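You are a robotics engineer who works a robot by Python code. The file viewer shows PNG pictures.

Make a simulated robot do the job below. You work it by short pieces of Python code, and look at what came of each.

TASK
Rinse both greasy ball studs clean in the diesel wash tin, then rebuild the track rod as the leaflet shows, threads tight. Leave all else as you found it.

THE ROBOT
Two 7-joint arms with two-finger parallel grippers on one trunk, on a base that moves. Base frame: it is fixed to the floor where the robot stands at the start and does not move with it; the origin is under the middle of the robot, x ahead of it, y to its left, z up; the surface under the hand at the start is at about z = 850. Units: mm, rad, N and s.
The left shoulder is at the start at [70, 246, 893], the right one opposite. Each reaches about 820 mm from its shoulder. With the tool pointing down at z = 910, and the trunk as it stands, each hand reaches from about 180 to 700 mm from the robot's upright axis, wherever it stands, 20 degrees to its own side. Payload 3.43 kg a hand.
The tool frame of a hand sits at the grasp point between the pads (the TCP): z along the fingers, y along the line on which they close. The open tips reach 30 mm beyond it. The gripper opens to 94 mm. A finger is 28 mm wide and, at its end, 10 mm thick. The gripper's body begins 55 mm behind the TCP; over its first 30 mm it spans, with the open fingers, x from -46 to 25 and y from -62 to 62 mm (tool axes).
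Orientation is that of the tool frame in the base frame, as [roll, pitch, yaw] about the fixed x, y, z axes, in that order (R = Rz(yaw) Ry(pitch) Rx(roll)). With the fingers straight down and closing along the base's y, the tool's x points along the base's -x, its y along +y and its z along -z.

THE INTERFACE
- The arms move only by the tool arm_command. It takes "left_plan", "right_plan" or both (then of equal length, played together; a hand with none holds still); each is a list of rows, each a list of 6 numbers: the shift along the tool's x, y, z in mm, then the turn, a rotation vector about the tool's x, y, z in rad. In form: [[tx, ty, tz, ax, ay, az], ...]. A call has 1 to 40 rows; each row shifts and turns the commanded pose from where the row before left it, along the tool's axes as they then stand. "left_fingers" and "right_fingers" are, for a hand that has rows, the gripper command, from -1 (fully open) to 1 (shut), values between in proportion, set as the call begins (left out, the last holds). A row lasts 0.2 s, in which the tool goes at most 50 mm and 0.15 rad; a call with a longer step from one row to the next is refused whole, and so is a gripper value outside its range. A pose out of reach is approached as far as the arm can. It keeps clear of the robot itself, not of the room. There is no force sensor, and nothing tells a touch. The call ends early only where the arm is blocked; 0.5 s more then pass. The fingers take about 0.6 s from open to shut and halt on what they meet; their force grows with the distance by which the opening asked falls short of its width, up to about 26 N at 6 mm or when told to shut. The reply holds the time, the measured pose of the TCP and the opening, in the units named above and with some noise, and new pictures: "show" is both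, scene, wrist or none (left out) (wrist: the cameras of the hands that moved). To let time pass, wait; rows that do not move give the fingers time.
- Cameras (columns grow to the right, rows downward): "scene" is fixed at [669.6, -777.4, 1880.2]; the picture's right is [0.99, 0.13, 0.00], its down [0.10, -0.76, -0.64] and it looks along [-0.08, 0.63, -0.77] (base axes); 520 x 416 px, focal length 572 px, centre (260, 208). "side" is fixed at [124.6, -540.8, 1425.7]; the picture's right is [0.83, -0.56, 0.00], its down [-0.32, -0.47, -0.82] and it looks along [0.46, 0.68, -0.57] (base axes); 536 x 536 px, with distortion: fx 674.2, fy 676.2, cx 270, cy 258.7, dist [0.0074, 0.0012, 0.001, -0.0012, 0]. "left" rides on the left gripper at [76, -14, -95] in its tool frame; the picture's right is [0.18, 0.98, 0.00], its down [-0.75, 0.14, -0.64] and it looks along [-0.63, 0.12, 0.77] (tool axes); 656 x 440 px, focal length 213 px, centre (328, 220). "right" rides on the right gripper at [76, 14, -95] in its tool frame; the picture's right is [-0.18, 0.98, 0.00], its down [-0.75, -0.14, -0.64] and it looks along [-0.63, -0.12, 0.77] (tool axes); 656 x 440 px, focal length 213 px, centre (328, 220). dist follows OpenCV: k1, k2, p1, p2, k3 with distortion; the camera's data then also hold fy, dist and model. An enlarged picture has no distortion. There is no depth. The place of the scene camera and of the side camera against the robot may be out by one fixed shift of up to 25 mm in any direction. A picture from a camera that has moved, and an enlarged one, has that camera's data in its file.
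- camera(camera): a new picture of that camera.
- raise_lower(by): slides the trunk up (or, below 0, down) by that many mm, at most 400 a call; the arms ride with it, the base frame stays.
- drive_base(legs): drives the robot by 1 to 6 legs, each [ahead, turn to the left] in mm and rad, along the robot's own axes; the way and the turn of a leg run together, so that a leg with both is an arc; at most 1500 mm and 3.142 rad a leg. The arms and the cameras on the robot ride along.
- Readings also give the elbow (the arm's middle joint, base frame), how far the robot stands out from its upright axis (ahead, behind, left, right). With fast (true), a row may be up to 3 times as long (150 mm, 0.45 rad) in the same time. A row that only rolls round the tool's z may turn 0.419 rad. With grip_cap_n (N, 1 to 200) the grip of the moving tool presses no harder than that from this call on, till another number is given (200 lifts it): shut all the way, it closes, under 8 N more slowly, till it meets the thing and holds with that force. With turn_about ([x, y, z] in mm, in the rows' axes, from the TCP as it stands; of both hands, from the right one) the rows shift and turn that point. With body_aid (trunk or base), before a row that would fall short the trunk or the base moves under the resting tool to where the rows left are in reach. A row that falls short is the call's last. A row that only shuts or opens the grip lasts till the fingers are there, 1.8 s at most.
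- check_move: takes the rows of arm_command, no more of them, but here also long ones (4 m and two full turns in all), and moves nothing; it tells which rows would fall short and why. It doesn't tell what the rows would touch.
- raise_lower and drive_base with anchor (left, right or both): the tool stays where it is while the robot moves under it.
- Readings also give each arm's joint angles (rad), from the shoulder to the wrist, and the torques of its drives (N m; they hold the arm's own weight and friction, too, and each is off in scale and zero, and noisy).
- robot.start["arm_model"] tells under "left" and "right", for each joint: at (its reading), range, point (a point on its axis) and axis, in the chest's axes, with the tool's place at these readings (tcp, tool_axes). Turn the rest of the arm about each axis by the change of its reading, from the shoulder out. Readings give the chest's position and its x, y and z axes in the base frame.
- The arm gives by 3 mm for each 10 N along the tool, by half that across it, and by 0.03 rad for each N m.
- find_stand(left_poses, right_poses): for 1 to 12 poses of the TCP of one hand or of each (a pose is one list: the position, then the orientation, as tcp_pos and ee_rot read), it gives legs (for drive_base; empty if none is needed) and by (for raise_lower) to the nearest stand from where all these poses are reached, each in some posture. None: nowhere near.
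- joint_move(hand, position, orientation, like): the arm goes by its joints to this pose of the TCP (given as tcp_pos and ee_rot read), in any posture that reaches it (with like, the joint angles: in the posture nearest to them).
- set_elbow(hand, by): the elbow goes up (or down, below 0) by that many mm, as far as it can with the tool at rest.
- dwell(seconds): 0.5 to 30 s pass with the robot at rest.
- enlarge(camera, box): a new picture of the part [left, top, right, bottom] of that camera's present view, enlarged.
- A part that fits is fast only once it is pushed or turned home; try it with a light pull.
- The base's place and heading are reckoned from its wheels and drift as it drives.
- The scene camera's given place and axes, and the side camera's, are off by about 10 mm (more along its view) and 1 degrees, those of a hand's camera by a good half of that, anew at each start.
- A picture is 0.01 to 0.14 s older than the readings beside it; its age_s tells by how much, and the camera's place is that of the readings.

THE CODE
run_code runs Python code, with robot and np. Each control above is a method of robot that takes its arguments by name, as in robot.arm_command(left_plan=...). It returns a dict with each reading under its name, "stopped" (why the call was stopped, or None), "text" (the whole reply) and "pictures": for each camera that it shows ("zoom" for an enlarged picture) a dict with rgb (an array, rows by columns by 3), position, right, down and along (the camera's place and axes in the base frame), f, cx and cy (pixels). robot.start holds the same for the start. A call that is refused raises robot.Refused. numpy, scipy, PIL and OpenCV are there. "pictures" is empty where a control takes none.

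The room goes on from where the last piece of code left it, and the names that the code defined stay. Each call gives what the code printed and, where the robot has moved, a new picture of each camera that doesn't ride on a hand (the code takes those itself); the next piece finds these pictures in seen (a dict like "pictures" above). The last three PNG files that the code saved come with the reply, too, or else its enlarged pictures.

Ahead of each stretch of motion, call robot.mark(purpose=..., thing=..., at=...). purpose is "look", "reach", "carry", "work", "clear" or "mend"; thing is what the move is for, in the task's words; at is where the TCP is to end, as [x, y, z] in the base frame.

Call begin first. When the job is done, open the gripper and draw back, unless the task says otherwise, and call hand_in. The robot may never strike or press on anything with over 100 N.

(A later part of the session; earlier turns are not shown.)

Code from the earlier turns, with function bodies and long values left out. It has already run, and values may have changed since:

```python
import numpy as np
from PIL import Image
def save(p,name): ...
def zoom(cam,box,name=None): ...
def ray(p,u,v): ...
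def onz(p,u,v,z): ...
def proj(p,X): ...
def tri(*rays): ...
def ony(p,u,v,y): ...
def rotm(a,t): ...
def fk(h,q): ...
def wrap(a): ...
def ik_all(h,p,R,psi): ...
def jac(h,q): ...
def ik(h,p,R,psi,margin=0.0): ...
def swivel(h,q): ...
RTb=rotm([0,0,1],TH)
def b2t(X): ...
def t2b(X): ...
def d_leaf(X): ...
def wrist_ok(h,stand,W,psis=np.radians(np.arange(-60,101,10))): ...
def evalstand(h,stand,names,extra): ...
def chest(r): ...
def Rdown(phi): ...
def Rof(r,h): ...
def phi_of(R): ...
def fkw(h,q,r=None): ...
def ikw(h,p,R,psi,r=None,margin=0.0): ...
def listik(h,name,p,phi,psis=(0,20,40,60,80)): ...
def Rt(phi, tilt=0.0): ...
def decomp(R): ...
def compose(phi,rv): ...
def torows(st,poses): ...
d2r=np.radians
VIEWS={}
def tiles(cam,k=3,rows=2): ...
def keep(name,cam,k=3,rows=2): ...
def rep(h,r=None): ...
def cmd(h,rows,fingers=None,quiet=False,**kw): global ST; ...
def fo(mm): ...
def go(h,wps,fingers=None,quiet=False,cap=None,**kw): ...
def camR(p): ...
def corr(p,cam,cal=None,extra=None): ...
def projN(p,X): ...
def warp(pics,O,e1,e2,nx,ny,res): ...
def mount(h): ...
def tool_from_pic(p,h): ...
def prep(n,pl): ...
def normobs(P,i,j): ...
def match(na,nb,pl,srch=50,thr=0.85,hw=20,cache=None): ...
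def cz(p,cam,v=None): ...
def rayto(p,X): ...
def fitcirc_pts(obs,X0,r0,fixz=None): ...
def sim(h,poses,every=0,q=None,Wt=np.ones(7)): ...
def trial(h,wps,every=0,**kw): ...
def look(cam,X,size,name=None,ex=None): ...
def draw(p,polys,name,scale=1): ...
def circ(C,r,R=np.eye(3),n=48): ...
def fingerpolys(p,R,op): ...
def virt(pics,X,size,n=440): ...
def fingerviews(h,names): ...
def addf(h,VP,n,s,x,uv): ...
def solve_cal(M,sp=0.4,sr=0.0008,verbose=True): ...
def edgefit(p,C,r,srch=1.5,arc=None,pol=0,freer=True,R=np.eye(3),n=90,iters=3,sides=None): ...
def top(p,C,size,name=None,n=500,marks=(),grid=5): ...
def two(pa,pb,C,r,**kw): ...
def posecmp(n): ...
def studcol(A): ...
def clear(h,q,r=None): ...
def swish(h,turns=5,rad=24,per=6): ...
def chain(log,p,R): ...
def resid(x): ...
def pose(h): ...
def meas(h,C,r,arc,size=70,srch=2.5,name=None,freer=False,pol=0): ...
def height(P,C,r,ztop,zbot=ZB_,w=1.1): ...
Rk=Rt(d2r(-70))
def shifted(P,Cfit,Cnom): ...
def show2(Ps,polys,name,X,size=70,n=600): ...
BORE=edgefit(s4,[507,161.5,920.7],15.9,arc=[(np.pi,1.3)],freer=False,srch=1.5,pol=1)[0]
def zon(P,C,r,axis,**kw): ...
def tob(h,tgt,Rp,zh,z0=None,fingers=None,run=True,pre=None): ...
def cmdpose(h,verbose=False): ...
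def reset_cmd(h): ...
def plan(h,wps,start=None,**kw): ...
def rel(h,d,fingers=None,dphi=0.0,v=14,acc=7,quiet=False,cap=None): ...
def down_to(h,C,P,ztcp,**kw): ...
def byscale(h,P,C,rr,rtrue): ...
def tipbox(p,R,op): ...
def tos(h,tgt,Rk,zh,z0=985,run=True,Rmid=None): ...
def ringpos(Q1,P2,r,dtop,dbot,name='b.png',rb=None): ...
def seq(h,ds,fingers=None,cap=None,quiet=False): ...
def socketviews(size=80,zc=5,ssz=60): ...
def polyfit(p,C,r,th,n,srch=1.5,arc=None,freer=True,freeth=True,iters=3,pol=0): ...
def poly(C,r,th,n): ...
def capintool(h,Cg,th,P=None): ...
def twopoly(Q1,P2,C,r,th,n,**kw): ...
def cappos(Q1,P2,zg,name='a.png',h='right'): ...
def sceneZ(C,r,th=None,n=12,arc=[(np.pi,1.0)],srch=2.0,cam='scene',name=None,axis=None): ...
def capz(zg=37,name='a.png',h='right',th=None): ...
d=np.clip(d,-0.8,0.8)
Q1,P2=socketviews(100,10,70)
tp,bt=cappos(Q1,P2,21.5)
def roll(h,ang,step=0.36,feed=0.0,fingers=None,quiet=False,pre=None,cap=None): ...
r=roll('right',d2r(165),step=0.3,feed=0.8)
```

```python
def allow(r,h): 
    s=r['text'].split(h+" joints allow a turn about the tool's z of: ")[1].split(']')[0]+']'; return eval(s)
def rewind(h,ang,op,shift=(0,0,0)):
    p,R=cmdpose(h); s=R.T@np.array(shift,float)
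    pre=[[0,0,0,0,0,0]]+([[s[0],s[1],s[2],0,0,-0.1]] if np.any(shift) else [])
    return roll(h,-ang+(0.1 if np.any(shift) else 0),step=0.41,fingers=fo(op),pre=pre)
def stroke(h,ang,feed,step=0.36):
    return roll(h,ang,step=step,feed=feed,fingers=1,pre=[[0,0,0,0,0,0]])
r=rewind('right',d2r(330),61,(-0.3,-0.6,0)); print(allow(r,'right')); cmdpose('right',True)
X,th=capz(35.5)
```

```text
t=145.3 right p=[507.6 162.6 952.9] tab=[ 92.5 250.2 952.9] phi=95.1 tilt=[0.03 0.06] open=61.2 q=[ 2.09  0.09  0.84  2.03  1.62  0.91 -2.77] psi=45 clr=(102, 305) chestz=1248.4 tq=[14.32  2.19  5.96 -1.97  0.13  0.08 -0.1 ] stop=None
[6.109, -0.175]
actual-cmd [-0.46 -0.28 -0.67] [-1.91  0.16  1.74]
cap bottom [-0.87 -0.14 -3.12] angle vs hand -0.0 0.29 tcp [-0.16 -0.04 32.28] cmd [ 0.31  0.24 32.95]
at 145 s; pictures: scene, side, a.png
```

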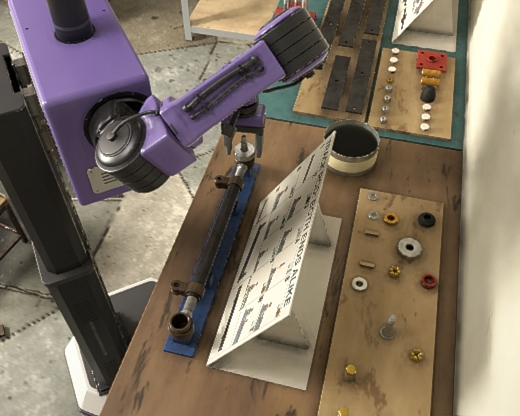

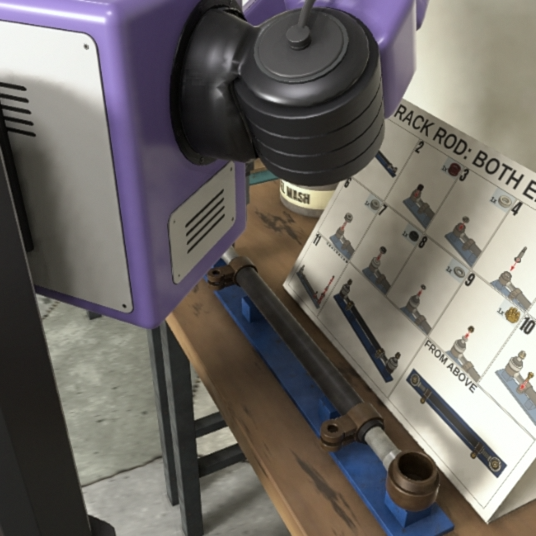

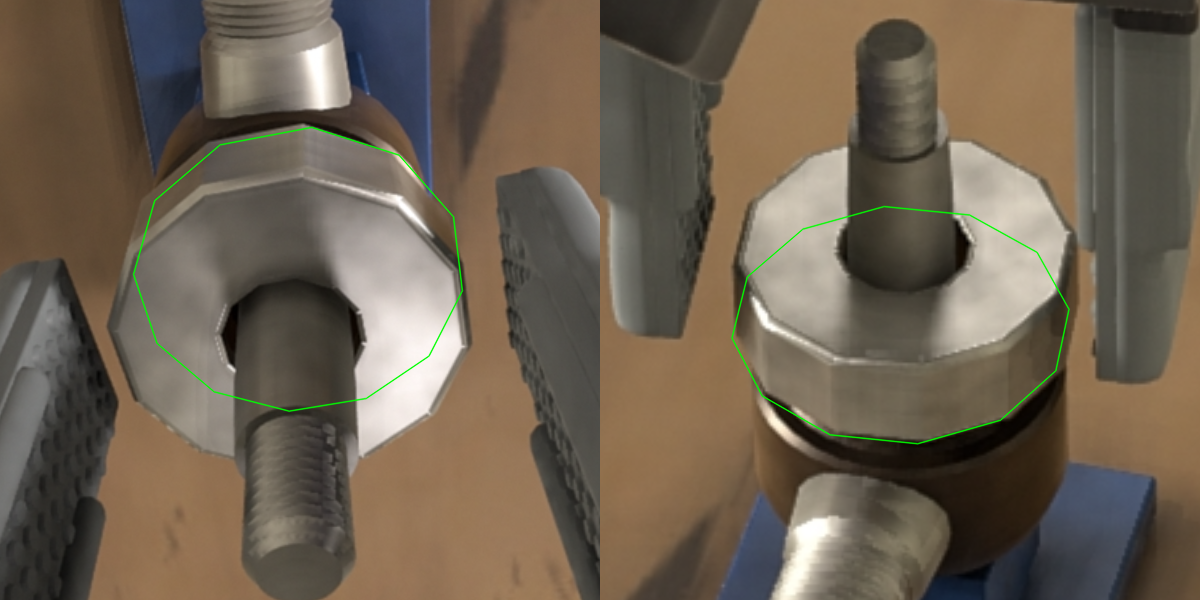

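```python
def capz(zb,name='a.png',h='right'):
    p,R=pose(h); P=look('scene',BORE+[0,0,zb+5],60); th=decomp(R)[0]
    Q=look(h,BORE+[0,0,zb+8],100); f=polyfit(Q,BORE+[0,0,zb+15],24.6,th,12,arc=[(1.9,1.0),(-1.9,1.0),(np.pi,0.4)],srch=2.5)
    best=max((polyfit(P,BORE+[0,0,zb+dz],24.6,th+da,12,arc=[(np.pi,1.0)],freer=False,freeth=False,srch=1.0,pol=-1) for dz in(-1,0,1) for da in np.radians([0,7.5,15,22.5])),key=lambda a:a[3])
    o,d=rayto(P,best[0]); t=(BORE[:2]-o[:2])@d[:2]/(d[:2]@d[:2]); X=o+d*t
    print('cap bottom',X-BORE,round(best[3],2),'angle vs hand',round(np.degrees((f[2]-th+np.pi/12)%(np.pi/6)-np.pi/12),1),round(f[3],2),'tcp',p-BORE,'cmd',cmdpose(h)[0]-BORE)
    show2([Q,P],[(poly(X,24.6,best[2],12),(0,255,0))],name,X+[0,0,5],90); return X[2]-BORE[2]
r=stroke('right',d2r(330),1.6); cmdpose('right',True); zc=capz(-4.6)
```

```text
t=150.1 right p=[508.4 162.1 953. ] tab=[ 93.3 249.8 953. ] phi=125.0 tilt=[-0.15  0.06] open=50.1 q=[ 2.37 -0.21  0.65  2.03  2.28  0.55  2.76] psi=18 clr=(88, 397) chestz=1247.2 tq=[11.84  4.25  3.33 -2.11  0.3  -0.09  0.02] stop=None
actual-cmd [ 0.66 -0.07  0.8 ] [-0.6  -3.12 -0.3 ]
cap bottom [ 0.24  0.04 -4.17] 0.84 angle vs hand 0.0 0.67 tcp [ 0.98  0.16 32.16] cmd [ 0.32  0.23 31.36]
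at 150 s; pictures: scene, side, a.png
```

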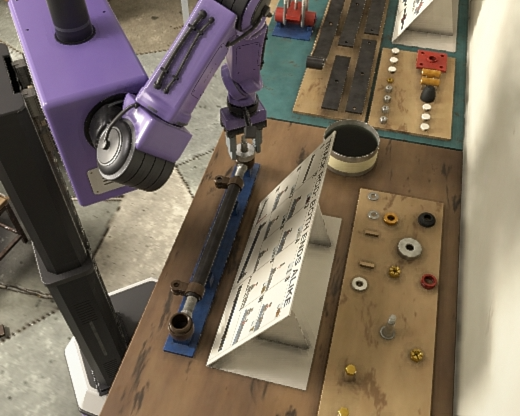

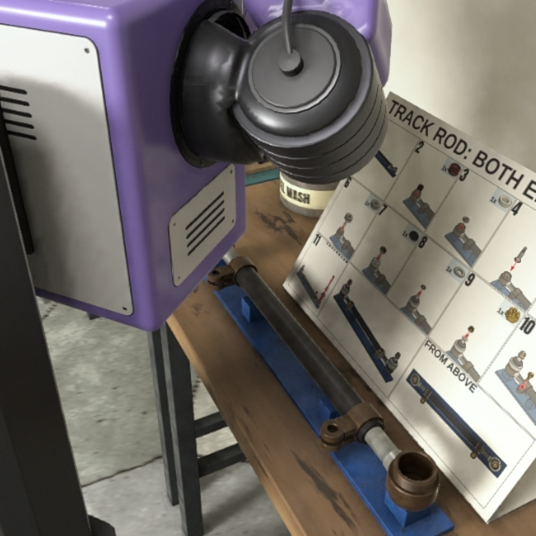

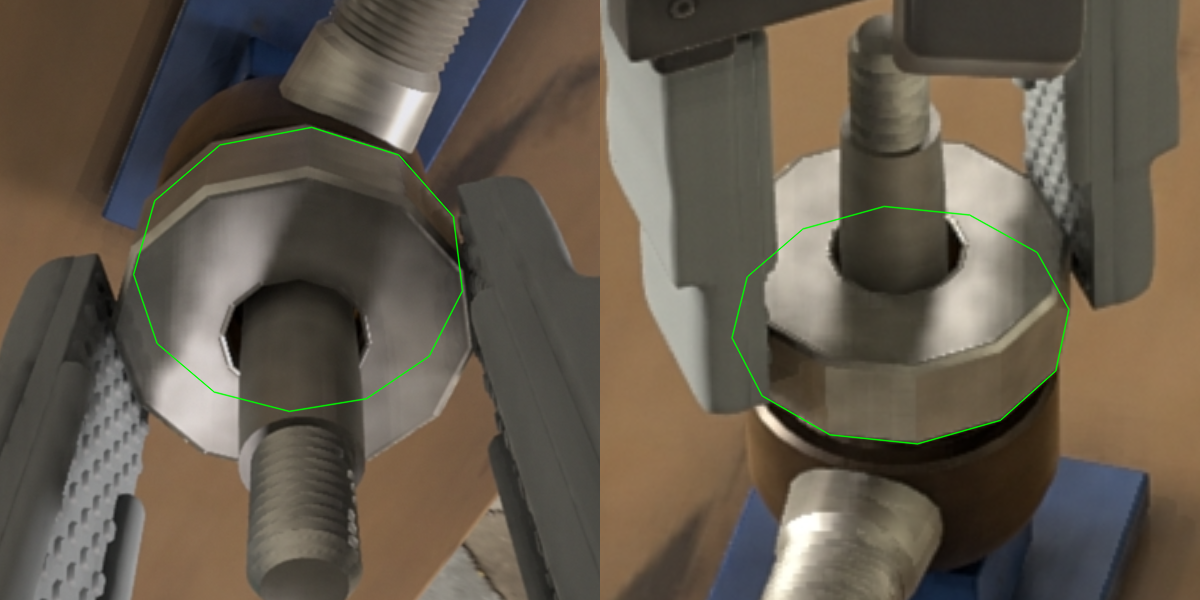

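```python
HIST=[]
def snap(C,size=70,cam='scene'):
    P=look(cam,C,60); im=virt([P],np.array(C,float),size,420)['rgb']; HIST.append(im); return im
def strip(n,name='b.png'): Image.fromarray(np.hstack(HIST[-n:])).save(name)
snap(BORE+[0,0,2])
r=rewind('right',d2r(330),61); r=stroke('right',d2r(330),1.3); cmdpose('right',True); zc=capz(zc-1.3); snap(BORE+[0,0,2]); strip(2)
```

```text
t=154.0 right p=[506.2 161.8 951.8] tab=[ 91.2 249.2 951.8] phi=95.3 tilt=[ 0.15 -0.11] open=61.1 q=[ 2.09  0.09  0.83  2.03  1.61  0.91 -2.77] psi=45 clr=(100, 303) chestz=1247.4 tq=[13.39  1.99  5.55 -2.27  0.1   0.09 -0.07] stop=None
t=158.9 right p=[508.9 161.5 949.4] tab=[ 93.9 249.2 949.4] phi=125.1 tilt=[-0.15 -0.06] open=50.3 q=[ 2.34 -0.19  0.65  2.03  2.2   0.56  2.81] psi=20 clr=(86, 385) chestz=1248.7 tq=[11.62  3.06  4.25 -1.93  0.56 -0.21 -0.01] stop=None
actual-cmd [ 1.03 -0.79 -0.98] [ 2.32 -1.41  0.2 ]
cap bottom [ 0.24  0.04 -5.59] 0.87 angle vs hand -0.3 0.72 tcp [ 1.34 -0.61 29.07] cmd [ 0.31  0.18 30.05]
at 159 s; pictures: scene, side, a.png, b.png
```

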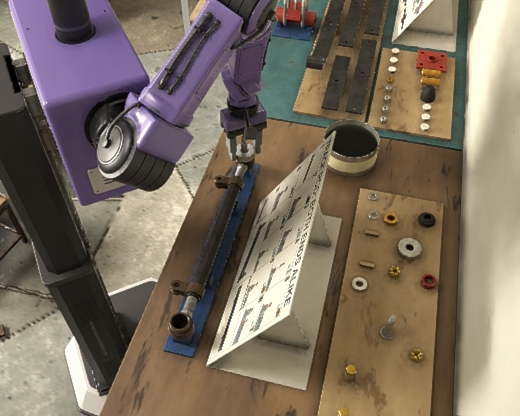

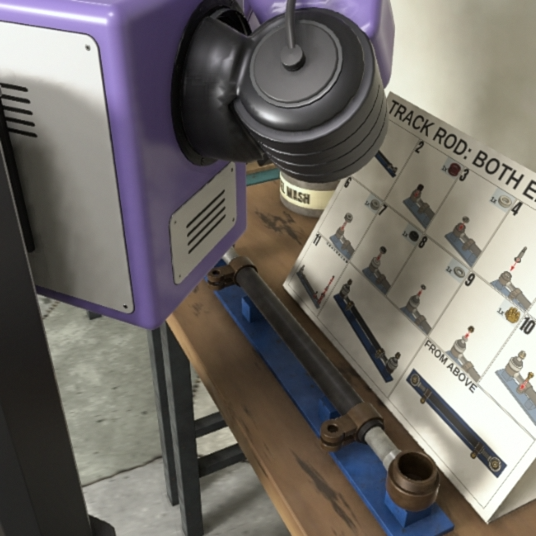

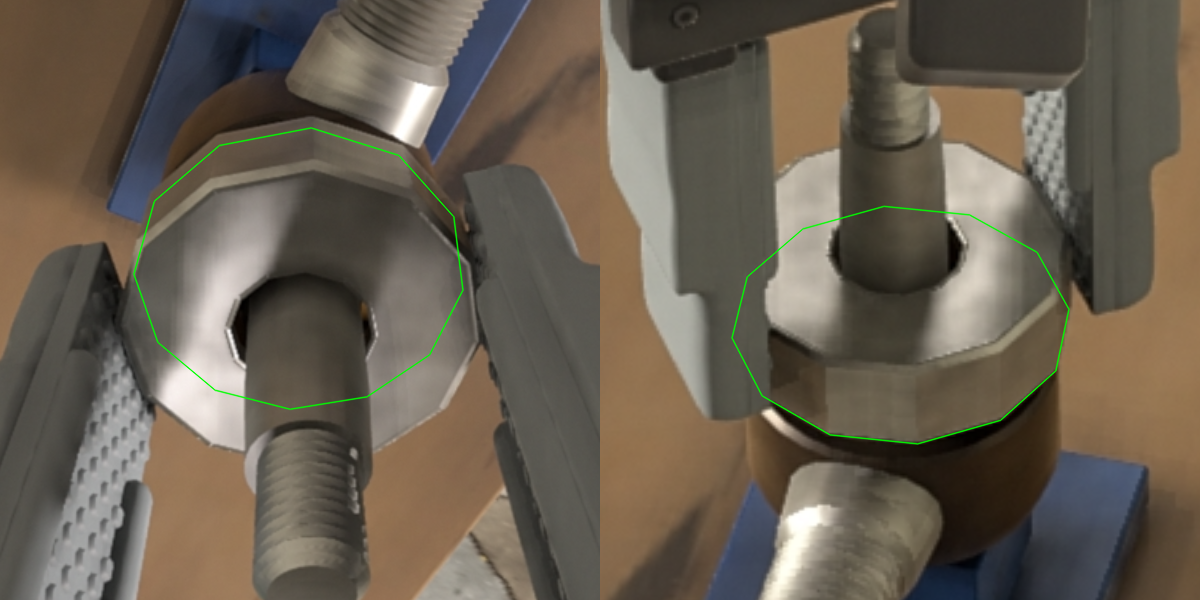

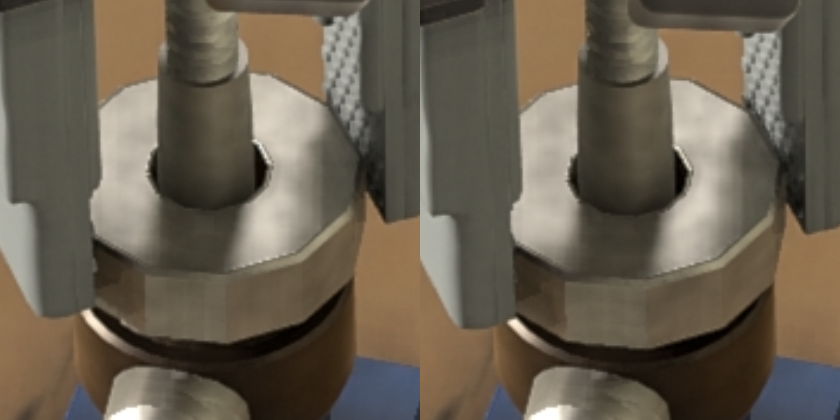

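```python
for k in range(2):
    r=rewind('right',d2r(330),61); r=stroke('right',d2r(330),1.3); cmdpose('right',True); z2=capz(zc-1.3); snap(BORE+[0,0,2])
    adv=zc-z2; zc=z2; print('advance',adv)
    if adv<1.1 or r['stopped'] or abs(r['right_joint torques'][6])>0.25: break
strip(3)
```

```text
t=163.0 right p=[508.5 163.2 949.2] tab=[ 93.3 250.9 949.2] phi=95.3 tilt=[ 0.09 -0.11] open=61.1 q=[ 2.08  0.09  0.83  2.03  1.61  0.91 -2.76] psi=45 clr=(101, 304) chestz=1247.6 tq=[13.56  1.82  5.21 -2.26  0.13  0.07 -0.04] stop=None
t=167.8 right p=[507.3 161.3 947.9] tab=[ 92.3 248.8 947.9] phi=125.2 tilt=[-0.09 -0.17] open=50.0 q=[ 2.31 -0.16  0.67  2.03  2.13  0.58  2.85] psi=23 clr=(85, 377) chestz=1247.9 tq=[12.27  4.24  3.64 -1.94  0.42  0.69 -0.06] stop=None
actual-cmd [ 0.5  -0.52 -1.1 ] [3.62 0.47 1.31]
cap bottom [ 0.26  0.04 -6.81] 0.89 angle vs hand -0.2 0.66 tcp [ 0.8  -0.36 27.61] cmd [ 0.3   0.16 28.71]
advance 1.2286454081790907
t=171.9 right p=[507.  162.5 950.7] tab=[ 91.9 250.  950.7] phi=95.5 tilt=[ 0.03 -0.11] open=61.2 q=[ 2.08  0.1   0.83  2.02  1.6   0.91 -2.77] psi=45 clr=(100, 303) chestz=1247.9 tq=[14.28  2.56  5.69 -1.99  0.05  0.06 -0.13] stop=None
t=176.6 right p=[507.9 162.8 946.8] tab=[ 92.8 250.4 946.8] phi=126.0 tilt=[0.09 0.06] open=51.9 q=[ 2.29 -0.14  0.68  2.02  2.07  0.61  2.86] psi=24 clr=(85, 371) chestz=1247.7 tq=[12.25  3.42  3.07 -1.34  0.81  0.57  0.4 ] stop=None
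actual-cmd [ 0.36  0.5  -0.99] [-1.57 -0.52 16.61]
cap bottom [ 0.23  0.04 -7.99] 0.74 angle vs hand 14.0 0.71 tcp [ 0.61  0.6  26.43] cmd [ 0.25  0.1  27.42]
advance 1.17291857947896
at 177 s; pictures: scene, side, a.png, b.png
```

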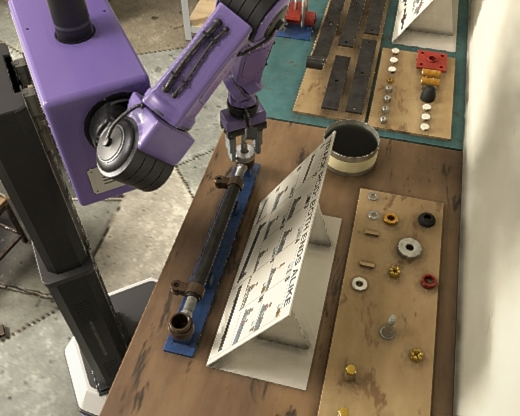

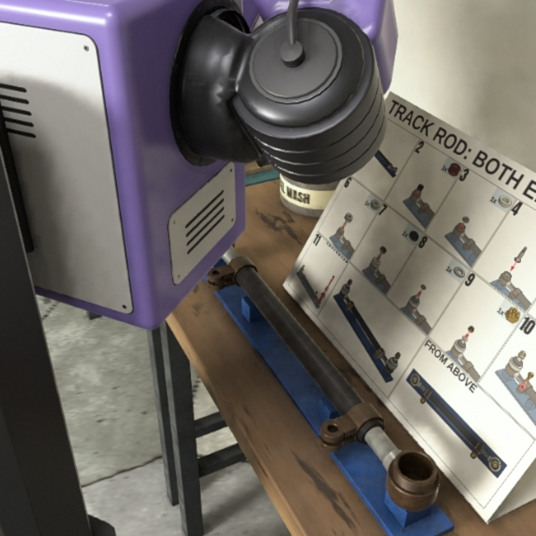

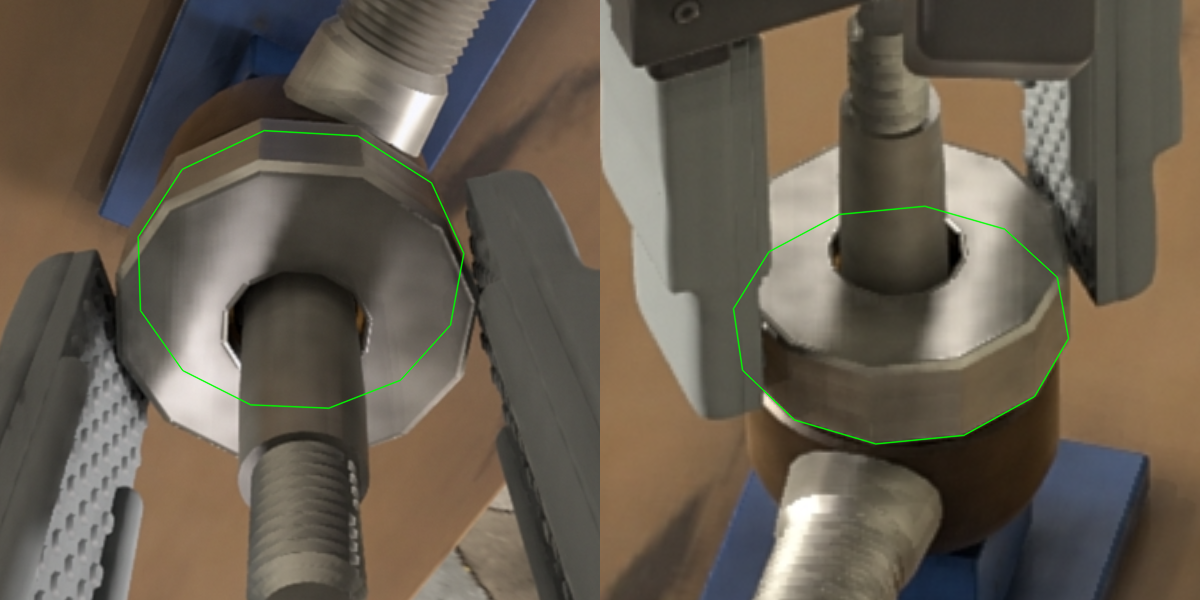

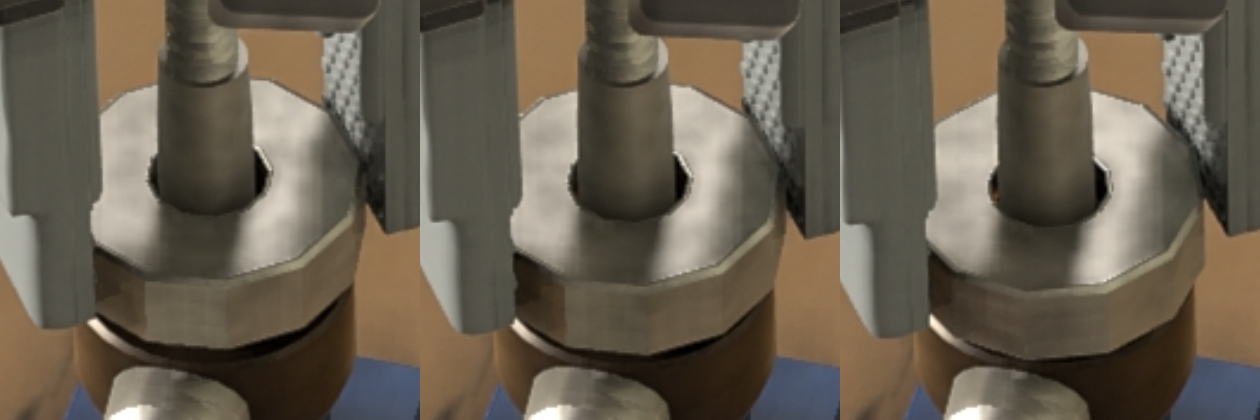

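```python
def capang(h='right',zb=-8):
    p,R=pose(h); Q=look(h,BORE+[0,0,zb+8],100); pp,Rr=tool_from_pic(Q['raw'],h); th=decomp(Rr)[0]
    f=max((polyfit(Q,BORE+[0,0,zb+15],24.6,th+da,12,arc=[(1.9,1.0),(-1.9,1.0),(np.pi,0.4)],srch=2.0) for da in np.radians([0,7.5,15,22.5])),key=lambda a:a[3])
    return round(np.degrees(f[2])%30,1),round(f[3],2),round(np.degrees((f[2]-th+np.pi/12)%(np.pi/6)-np.pi/12),1)
print(capang())
r=rewind('right',d2r(45),61); print(capang())
r=cmd('right',[[0,0,0,0,0,0]]+[[0,0,0,0,0,d2r(3.5)]]*4,fingers=1); cmdpose('right',True); print(capang())
```

```text
(np.float64(13.7), 0.74, np.float64(14.3))
t=178.2 right p=[506.9 162.  948.8] tab=[ 91.9 249.5 948.8] phi=170.4 tilt=[ 0.09 -0.06] open=60.4 q=[ 2.23 -0.07  0.72  2.02  1.9   0.7   2.15] psi=31 clr=(86, 348) chestz=1247.6 tq=[12.94  3.23  3.87 -3.03  0.   -0.08 -0.07] stop=None
(np.float64(15.2), 0.76, np.float64(1.5))
t=179.8 right p=[507.5 162.4 947.9] tab=[ 92.4 249.9 947.9] phi=157.4 tilt=[-0.15  0.06] open=51.7 q=[ 2.24 -0.09  0.71  2.02  1.94  0.68  2.37] psi=29 clr=(80, 353) chestz=1247.6 tq=[13.09  4.08  2.67 -1.29  0.54  0.61  0.41] stop=None
actual-cmd [-0.56  0.39 -0.59] [ 1.53 -1.24 23.31]
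(np.float64(13.6), 0.64, np.float64(12.8))
at 180 s; pictures: scene, side, 631_zoom.png, 635_zoom.png, 640_zoom.png
```

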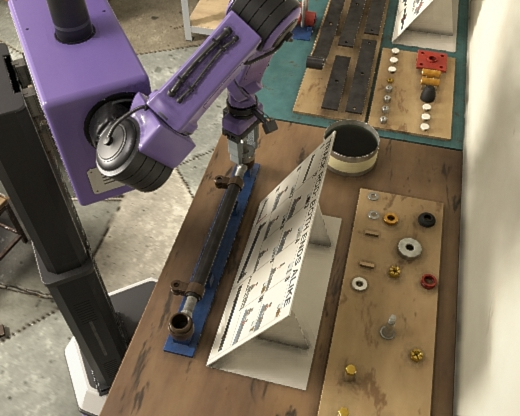

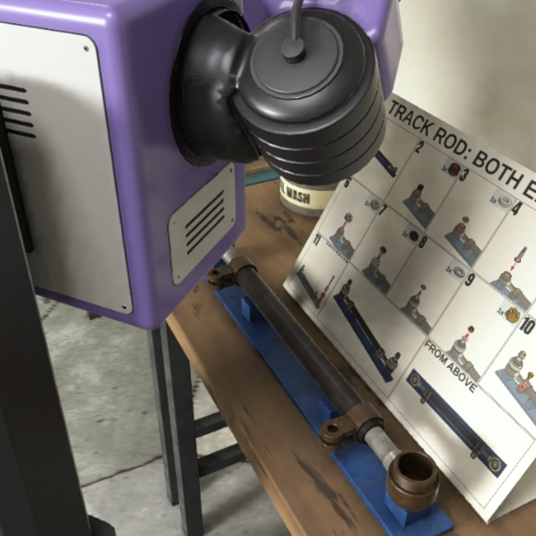

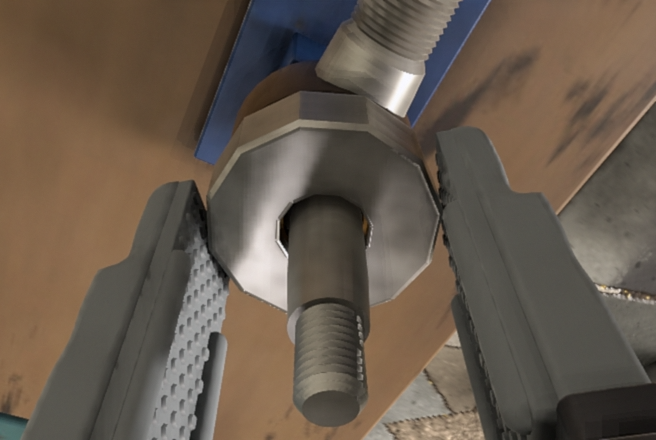

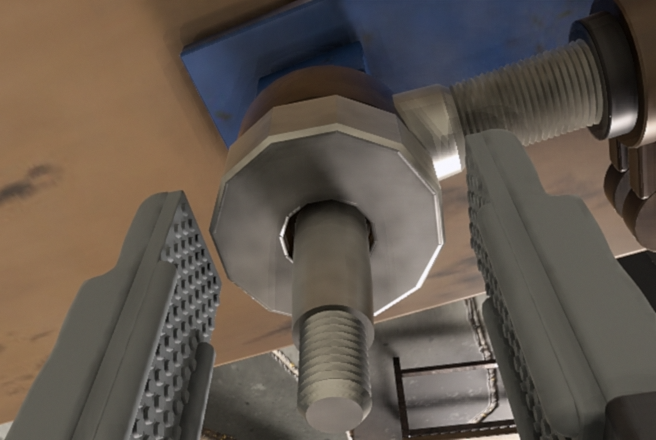

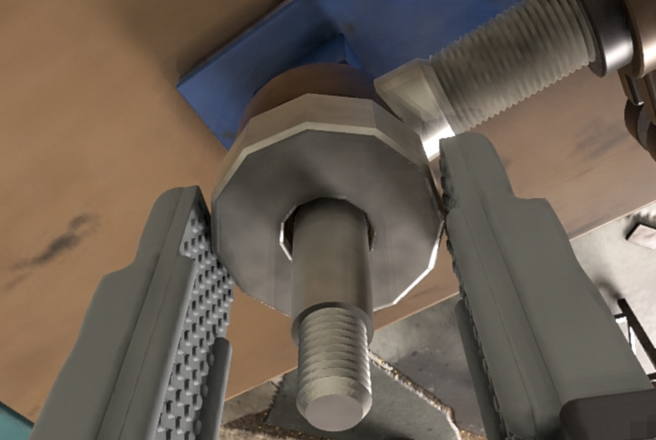

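```python
robot.mark(purpose='clear',thing='screw cap',at=[507.2,162.2,1030])
cmd('right',[[0,0,0,0,0,0]],fingers=fo(61))
w=VIEWS['r6']; Pb=virt([cz(t,'right','r6') for t in w['tiles']],t2b([484,-290,868]),70,500)
a=edgefit(Pb,t2b([484,-290,864.5]),18,arc=[(1.6,0.7),(-1.6,0.7)],srch=3); print(a)
b=edgefit(Pb,onz(Pb,248,314,873),8.3,srch=2); print(b)
BOOT2=a[0]; show2([Pb],[(circ(a[0],a[1]),(0,255,255)),(circ(b[0],b[1]),(0,255,0))],'b.png',a[0])
def tob(h,tgt,Rp,zh,z0=None,fingers=None,run=True,dph=0.0):
    p,R=cmdpose(h); R0_=rotm([0,0,1],dph)@R
    wps=[(np.r_[p[:2],z0 or max(p[2]+45,1005)],R0_),(t2b([330,280,1030]),Rt(d2r(-58))),(t2b([440,190,1025]),Rt(d2r(-52))),(np.r_[tgt[:2],985]+RTb@[0,15,0],Rp),(np.r_[tgt[:2],zh],Rp)]
    trial(h,wps,0,blend=15)
    if run: return go(h,wps,blend=15,vend=10,fingers=fingers)
robot.mark(purpose='reach',thing='black boot for the left end',at=[BOOT2[0],BOOT2[1],891])
tob('right',BOOT2,Rt(d2r(-52)),915,z0=1030,dph=d2r(15))
P1=look('right',BOOT2,60,'a.png'); print(pose('right')[0])
```

```text
t=180.4 right p=[506.7 161.8 947.6] tab=[ 91.7 249.3 947.6] phi=156.3 tilt=[-0.03  0.17] open=60.7 q=[ 2.24 -0.09  0.71  2.02  1.94  0.67  2.39] psi=29 clr=(79, 354) chestz=1247.7 tq=[13.67  3.37  3.92 -2.78  0.08 -0.04 -0.04] stop=None
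(array([ 836.33, -419.46,  864.5 ]), np.float64(18.34123552800773), 0.35)
(array([ 836.69, -426.49,  873.  ]), np.float64(8.445734933768843), 0.9777777777777777)
  sim 37 [ 486. -290.  915.] psi 36 [ 2.81  1.23 -0.58  1.36  2.01  0.96 -2.37] (82, 59) err 0.0
  worst clear [55, 59] limit margin 0.02
  38 rows; every row is in reach
t=188.5 right p=[ 836.  -420.4  915.4] tab=[ 485.7 -291.2  915.4] phi=-51.7 tilt=[-0.32  0.17] open=60.7 q=[ 2.66  1.14 -0.56  1.35  2.22  0.9  -2.45] psi=27 clr=(87, 58) chestz=1247.2 tq=[  8.57 -15.05   2.96  -3.96   0.    -0.09  -0.01] stop=None
[ 836.36 -421.01  914.63]
at 188 s; pictures: scene, side, b.png, a.png
```

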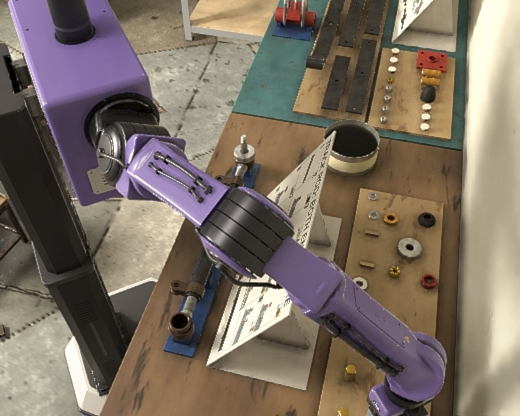

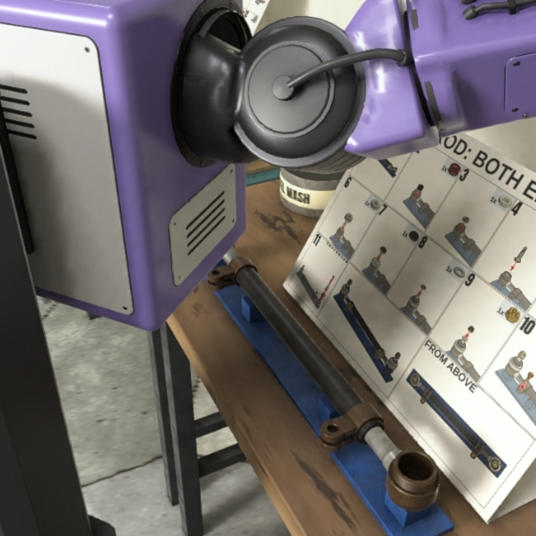

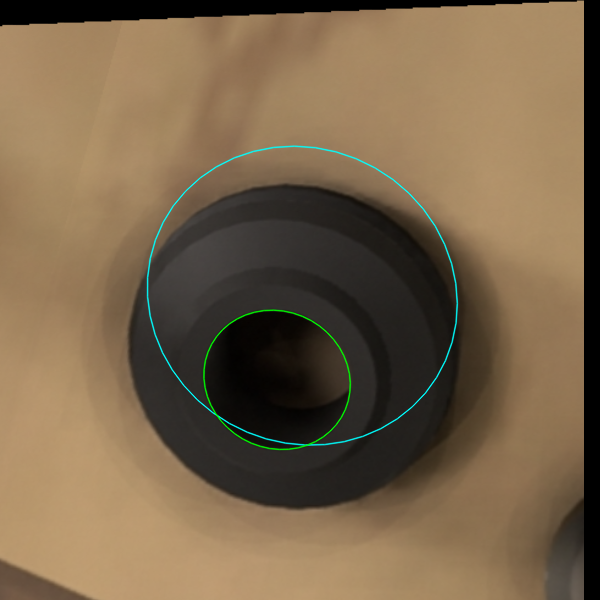

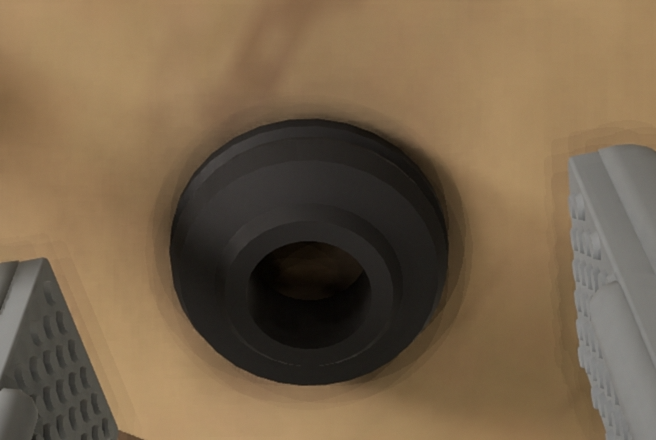

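```python
Pg=dict(P1); Pg['rgb']=(255*np.clip(P1['rgb']/255.*2.2,0,1)**0.7).astype(np.uint8)
c0=onz(P1,310,250,863); b=edgefit(P1,onz(P1,310,235,860.5),19,arc=[(np.pi,1.35)],srch=3,pol=1); print('bottom',b)
f=edgefit(P1,[b[0][0],b[0][1],866],b[1],arc=[(0,1.4)],srch=3,pol=1); print('far',f)
h_=edgefit(Pg,onz(P1,310,295,873),8.4,srch=1.5); print('hole',h_)
for nm,a in (('far',f),('hole',h_)):
    o,d=rayto(P1,a[0]); t=(b[0][:2]-o[:2])@d[:2]/(d[:2]@d[:2]); print(nm,o+d*t,a[1]*t/np.linalg.norm(a[0]-o))
draw(Pg,[(circ(b[0],b[1]),(0,255,255)),(circ(f[0],f[1]),(255,255,0)),(circ(h_[0],h_[1]),(0,255,0))],'a.png',2)
P=look('scene',[937,52.7,868],60); Image.fromarray((255*np.clip(virt([P],np.array([937,52.7,868.]),55,500)['rgb']/255.*2.2,0,1)**0.7).astype(np.uint8)).save('b.png')
```

```text
bottom (array([ 836.35, -427.14,  860.5 ]), np.float64(19.796377831320985), 0.9736842105263158)
far (array([ 836.9 , -428.62,  866.  ]), np.float64(18.439263595157325), 0.925)
hole (array([ 836.35, -427.11,  873.  ]), np.float64(8.490136457737801), 0.9333333333333333)
far [ 836.37 -427.13  868.63] 18.08063476439946
hole [ 836.36 -427.13  872.96] 8.492831193405356
at 188 s; pictures: a.png, b.png
```

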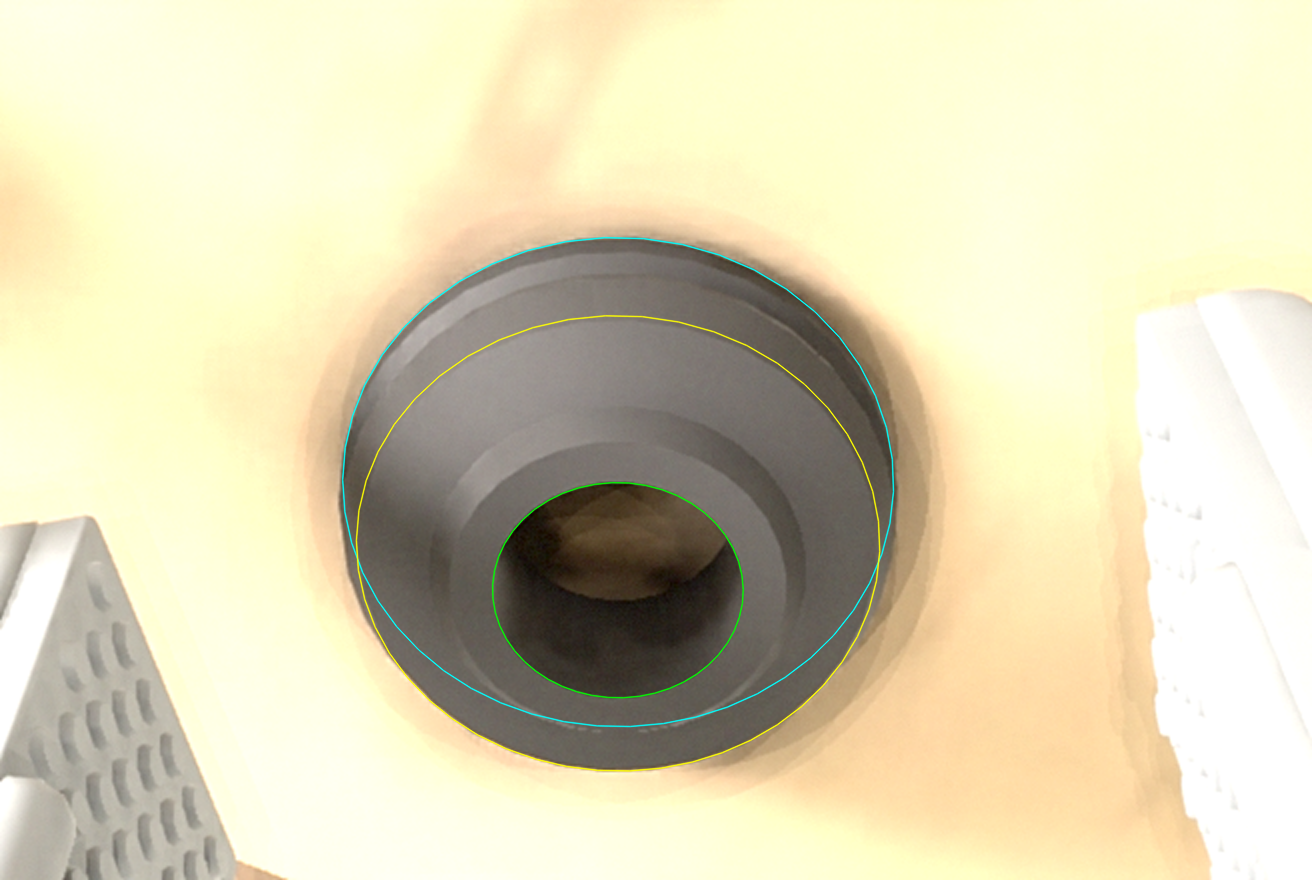

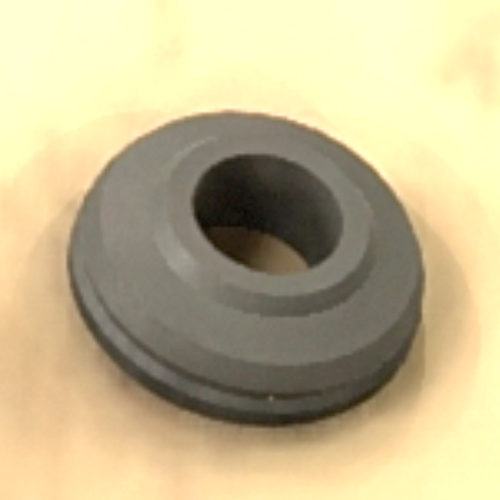

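```python
BOOT2=np.array([836.35,-427.13,860.5])
down_to('right',BOOT2,P1,890.0,fingers=fo(52))
C,rr,q,off,P1=meas('right',BOOT2,19.8,[(np.pi,1.35)],freer=True,size=60,pol=1); print(C,rr,q,off,pose('right')[0],byscale('right',P1,C,rr,20.0)); cmdpose('right',True)
r=cmd('right',[[0,float(np.clip(off[1],-1.5,1.5)),0,0,0,0],[0,0,0,0,0,0]],fingers=1)
look('right',BOOT2+[0,0,5],65,'a.png')
```

```text
move [  0.02  -6.19 -24.63]
t=189.7 right p=[ 837.3 -425.3  888.9] tab=[ 487.6 -296.   888.9] phi=-51.8 tilt=[-0.09  0.06] open=51.8 q=[ 2.57  1.21 -0.46  1.3   2.17  0.88 -2.44] psi=29 clr=(73, 58) chestz=1247.2 tq=[  8.81 -13.92   3.26  -4.22   0.08   0.01  -0.11] stop=None
[ 835.95 -427.89  860.5 ] 19.910820672612402 0.868421052631579 [-1.6  -1.32 28.58] [ 836.79 -425.48  889.16] [-1.93 -1.38 29.1 ]
actual-cmd [ 0.37  0.16 -1.17] [-1.12  1.54  4.6 ]
t=190.6 right p=[ 835.9 -425.7  890. ] tab=[ 486.2 -296.5  890. ] phi=-51.8 tilt=[-0.09  0.17] open=37.8 q=[ 2.57  1.21 -0.47  1.3   2.17  0.88 -2.44] psi=29 clr=(74, 58) chestz=1247.2 tq=[  7.87 -14.43   3.67  -4.18  -0.04   0.1   -0.09] stop=None
at 191 s; pictures: scene, side, a.png
```

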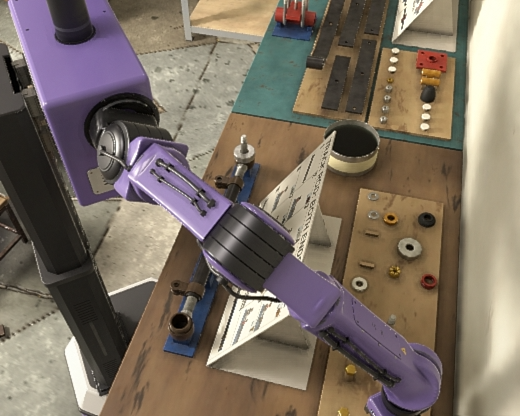

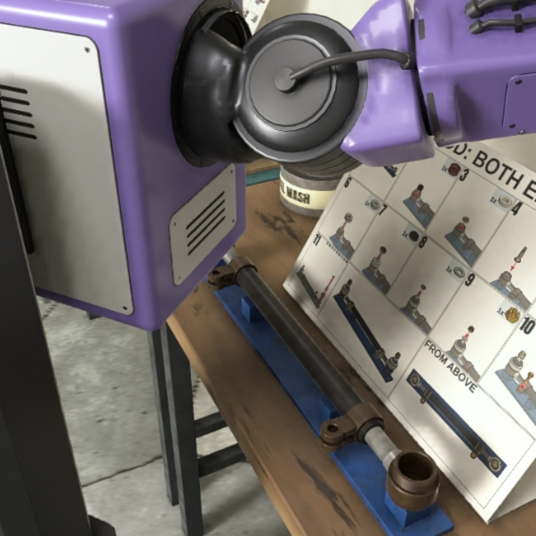

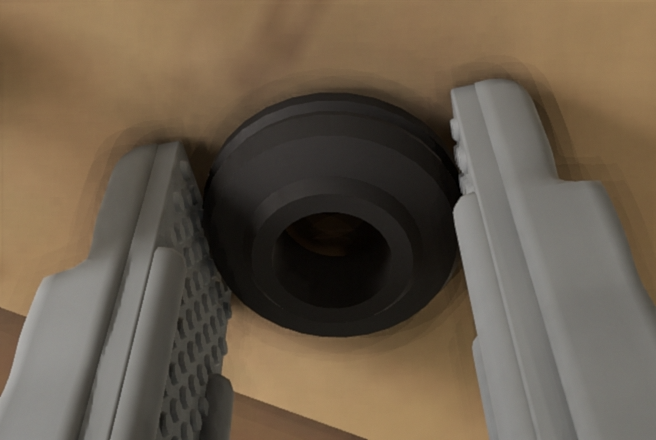

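```python
Ps=look('scene',BORE+[0,0,35],60); a=edgefit(Ps,BORE+[0,0,55.3],4.55,srch=1.5,freer=False); print('stud top in scene',a[0]-BORE,a[2]); SREF=Ps
show2([Ps],[(circ(a[0],4.55),(0,255,255))],'c.png',BORE+[0,0,30],90)
robot.mark(purpose='carry',thing='black boot over the left stud onto the cap',at=[507.2,163.5,958])
tos('right',BORE+[-0.4,1.5,0],Rk,1014)
P0=look('right',BORE+[0,0,15],90,'b.png')
```

```text
stud top in scene [-0.53 -0.1  55.3 ] 0.7444444444444445
  sim 25 [  92.  251. 1014.] psi 4 [ 2.67 -0.29  0.65  2.07  2.84  0.61 -0.6 ] (130, 450) err 0.0
  worst clear [53, 59] limit margin 0.02
  26 rows; every row is in reach
t=196.5 right p=[ 506.9  163.  1012.8] tab=[  91.8  250.5 1012.8] phi=-69.9 tilt=[ 0.21 -0.06] open=37.8 q=[ 2.51 -0.12  0.72  2.07  2.36  0.69 -0.26] psi=19 clr=(129, 400) chestz=1247.5 tq=[11.3   4.89  2.49 -4.25  0.   -0.11 -0.04] stop=None
at 196 s; pictures: scene, side, c.png, b.png
```

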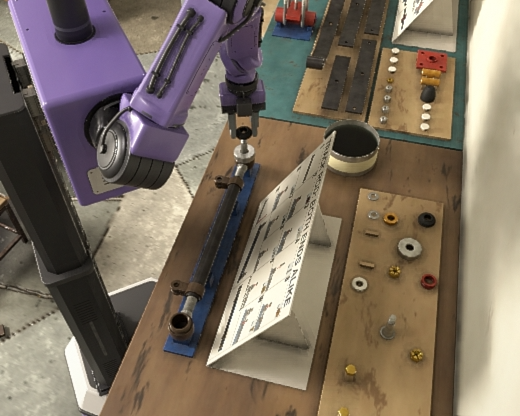

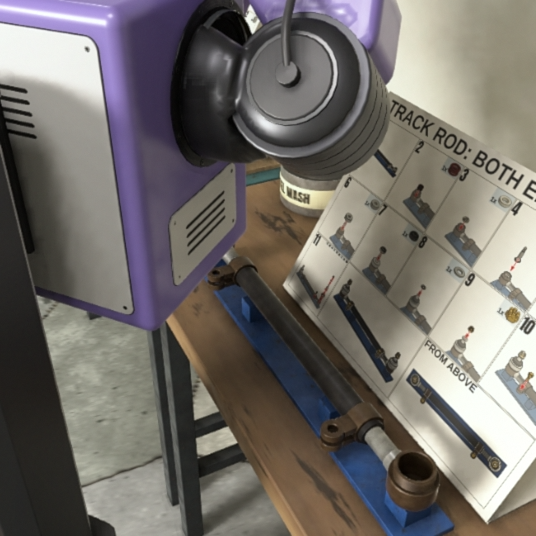

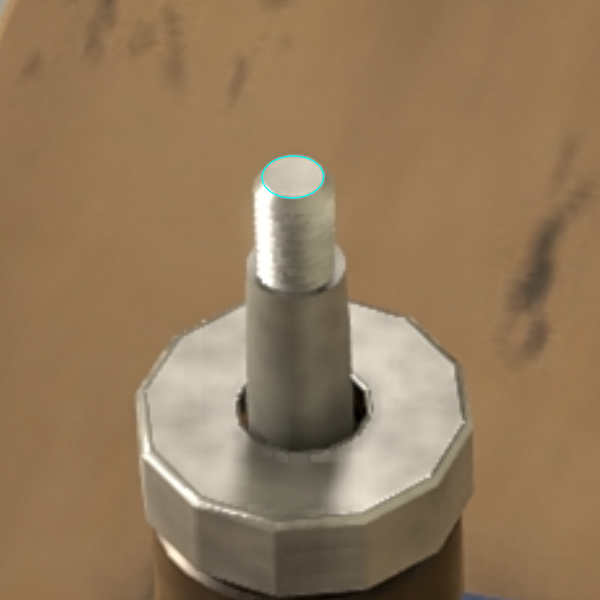

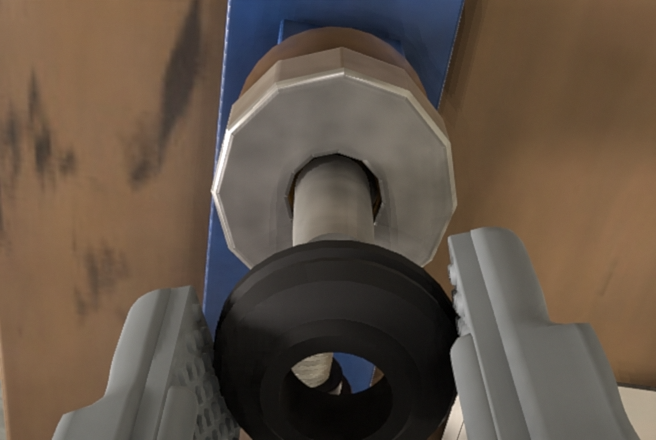

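```python
THC=d2r(15.2)
def zonpoly(P,C,r,th,n,axis,**kw):
    C=np.array(C,float)
    for it in range(3):
        a=polyfit(P,C,r,th,n,freer=False,freeth=False,**kw); o,d=rayto(P,a[0]); t=(np.array(axis[:2])-o[:2])@d[:2]/(d[:2]@d[:2]); X=o+d*t; C=np.r_[axis[:2],X[2]]
    return X,round(a[3],2)
hs=zonpoly(SREF,BORE+[0,0,7.5],9.45,THC,12,BORE,arc=[(np.pi,1.5)],srch=1.2,pol=1); print('hole z',hs[0]-BORE,hs[1])
fs=zonpoly(SREF,BORE+[0,0,6.5],24.7,THC,12,BORE,arc=[(0.9,0.6),(-0.9,0.6)],srch=1.2); print('rim z',fs[0]-BORE,fs[1])
CAPTOP=np.r_[BORE[:2],hs[0][2]]
def studviews(zc,size=70,h='right',ref='hole'):
    P0=look(h,CAPTOP,80)
    if ref=='hole': f=polyfit(P0,CAPTOP,9.45,THC,12,arc=[(np.pi,1.5)],srch=2.2,freer=False,freeth=False,pol=1); c=CAPTOP
    else: c=CAPTOP-[0,0,1]; f=polyfit(P0,c,24.7,THC,12,arc=[(np.pi,1.5)],srch=2.0,freer=False,freeth=False)
    print('ref fit',f[0]-c,round(f[3],2)); 
    return shifted(look(h,BORE+[0,0,zc],size),f[0],c),look('scene',BORE+[0,0,zc],60)
studviews(65,ref='rim'); Q1,P2=studviews(65); p,R=pose('right')
a=two(Q1,P2,p+R@[-1.8,0,30],19.9,arc=[(np.pi,1.0)],srch=2,freer=False); t_=two(Q1,P2,a[0]+[0,0,8],18.2,arc=[(0,1.0)],srch=1.5,freer=False)
print('bottom',a[0]-BORE,a[2:],'upper',t_[0]-BORE,t_[2:],'tcp',p-BORE)
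show2([Q1,P2],[(circ(a[0],19.9),(0,255,255)),(circ(t_[0],18.2),(255,255,0))],'a.png',a[0])
```

```text
hole z [-0.14 -0.02  6.37] 0.35
rim z [-0.65 -0.1   6.51] 0.6
ref fit [0.95 0.14 0.  ] 0.48
ref fit [1.48 0.79 0.  ] 0.93
bottom [-0.54 -1.54 62.97] ([0.1, 0.1], 1.0, 0.5) upper [ 0.31 -1.39 71.12] ([0.0, 0.0], 0.93, 0.79) tcp [ 0.07  0.83 91.48]
at 196 s; pictures: a.png
```

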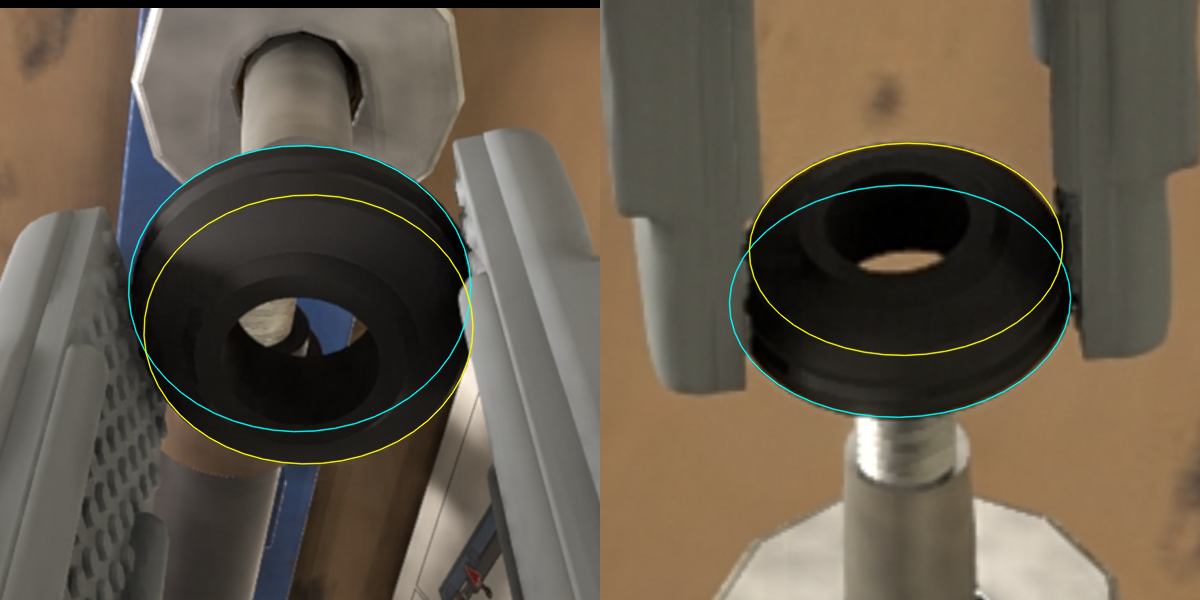

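```python
seq('right',[[-0.2,1.4,-3],[0,0,-6],[0,0,-7],[0,0,-4]])
Q1,P2=studviews(48); p,R=pose('right')
a=two(Q1,P2,p+R@[-1.8,0,29],19.9,arc=[(np.pi,1.0)],srch=2,freer=False)
print('bottom',a[0]-BORE,a[2:],'tcp',p-BORE)
def gam(P,g=2.2): Q=dict(P); Q['rgb']=(255*np.clip(P['rgb']/255.*g,0,1)**0.7).astype(np.uint8); return Q
show2([gam(Q1),gam(P2)],[(circ(a[0],19.9),(0,255,255)),(circ(a[0]+[0,0,12.5],8.5),(255,255,0))],'a.png',a[0]+[0,0,5])
```

```text
t=197.8 right p=[506.6 165.  993.3] tab=[ 91.2 252.4 993.3] phi=-69.9 tilt=[ 0.21 -0.06] open=37.8 q=[ 2.47 -0.16  0.7   2.06  2.34  0.64 -0.21] psi=18 clr=(125, 401) chestz=1247.5 tq=[12.64  5.03  2.61 -3.78  0.05 -0.08 -0.05] stop=None
ref fit [ 0.64 -0.87  0.  ] 0.79
bottom [-1.72  0.61 43.01] ([0.4, 0.4], 0.96, 0.5) tcp [-1.08  2.5  72.05]
at 198 s; pictures: scene, side, a.png
```

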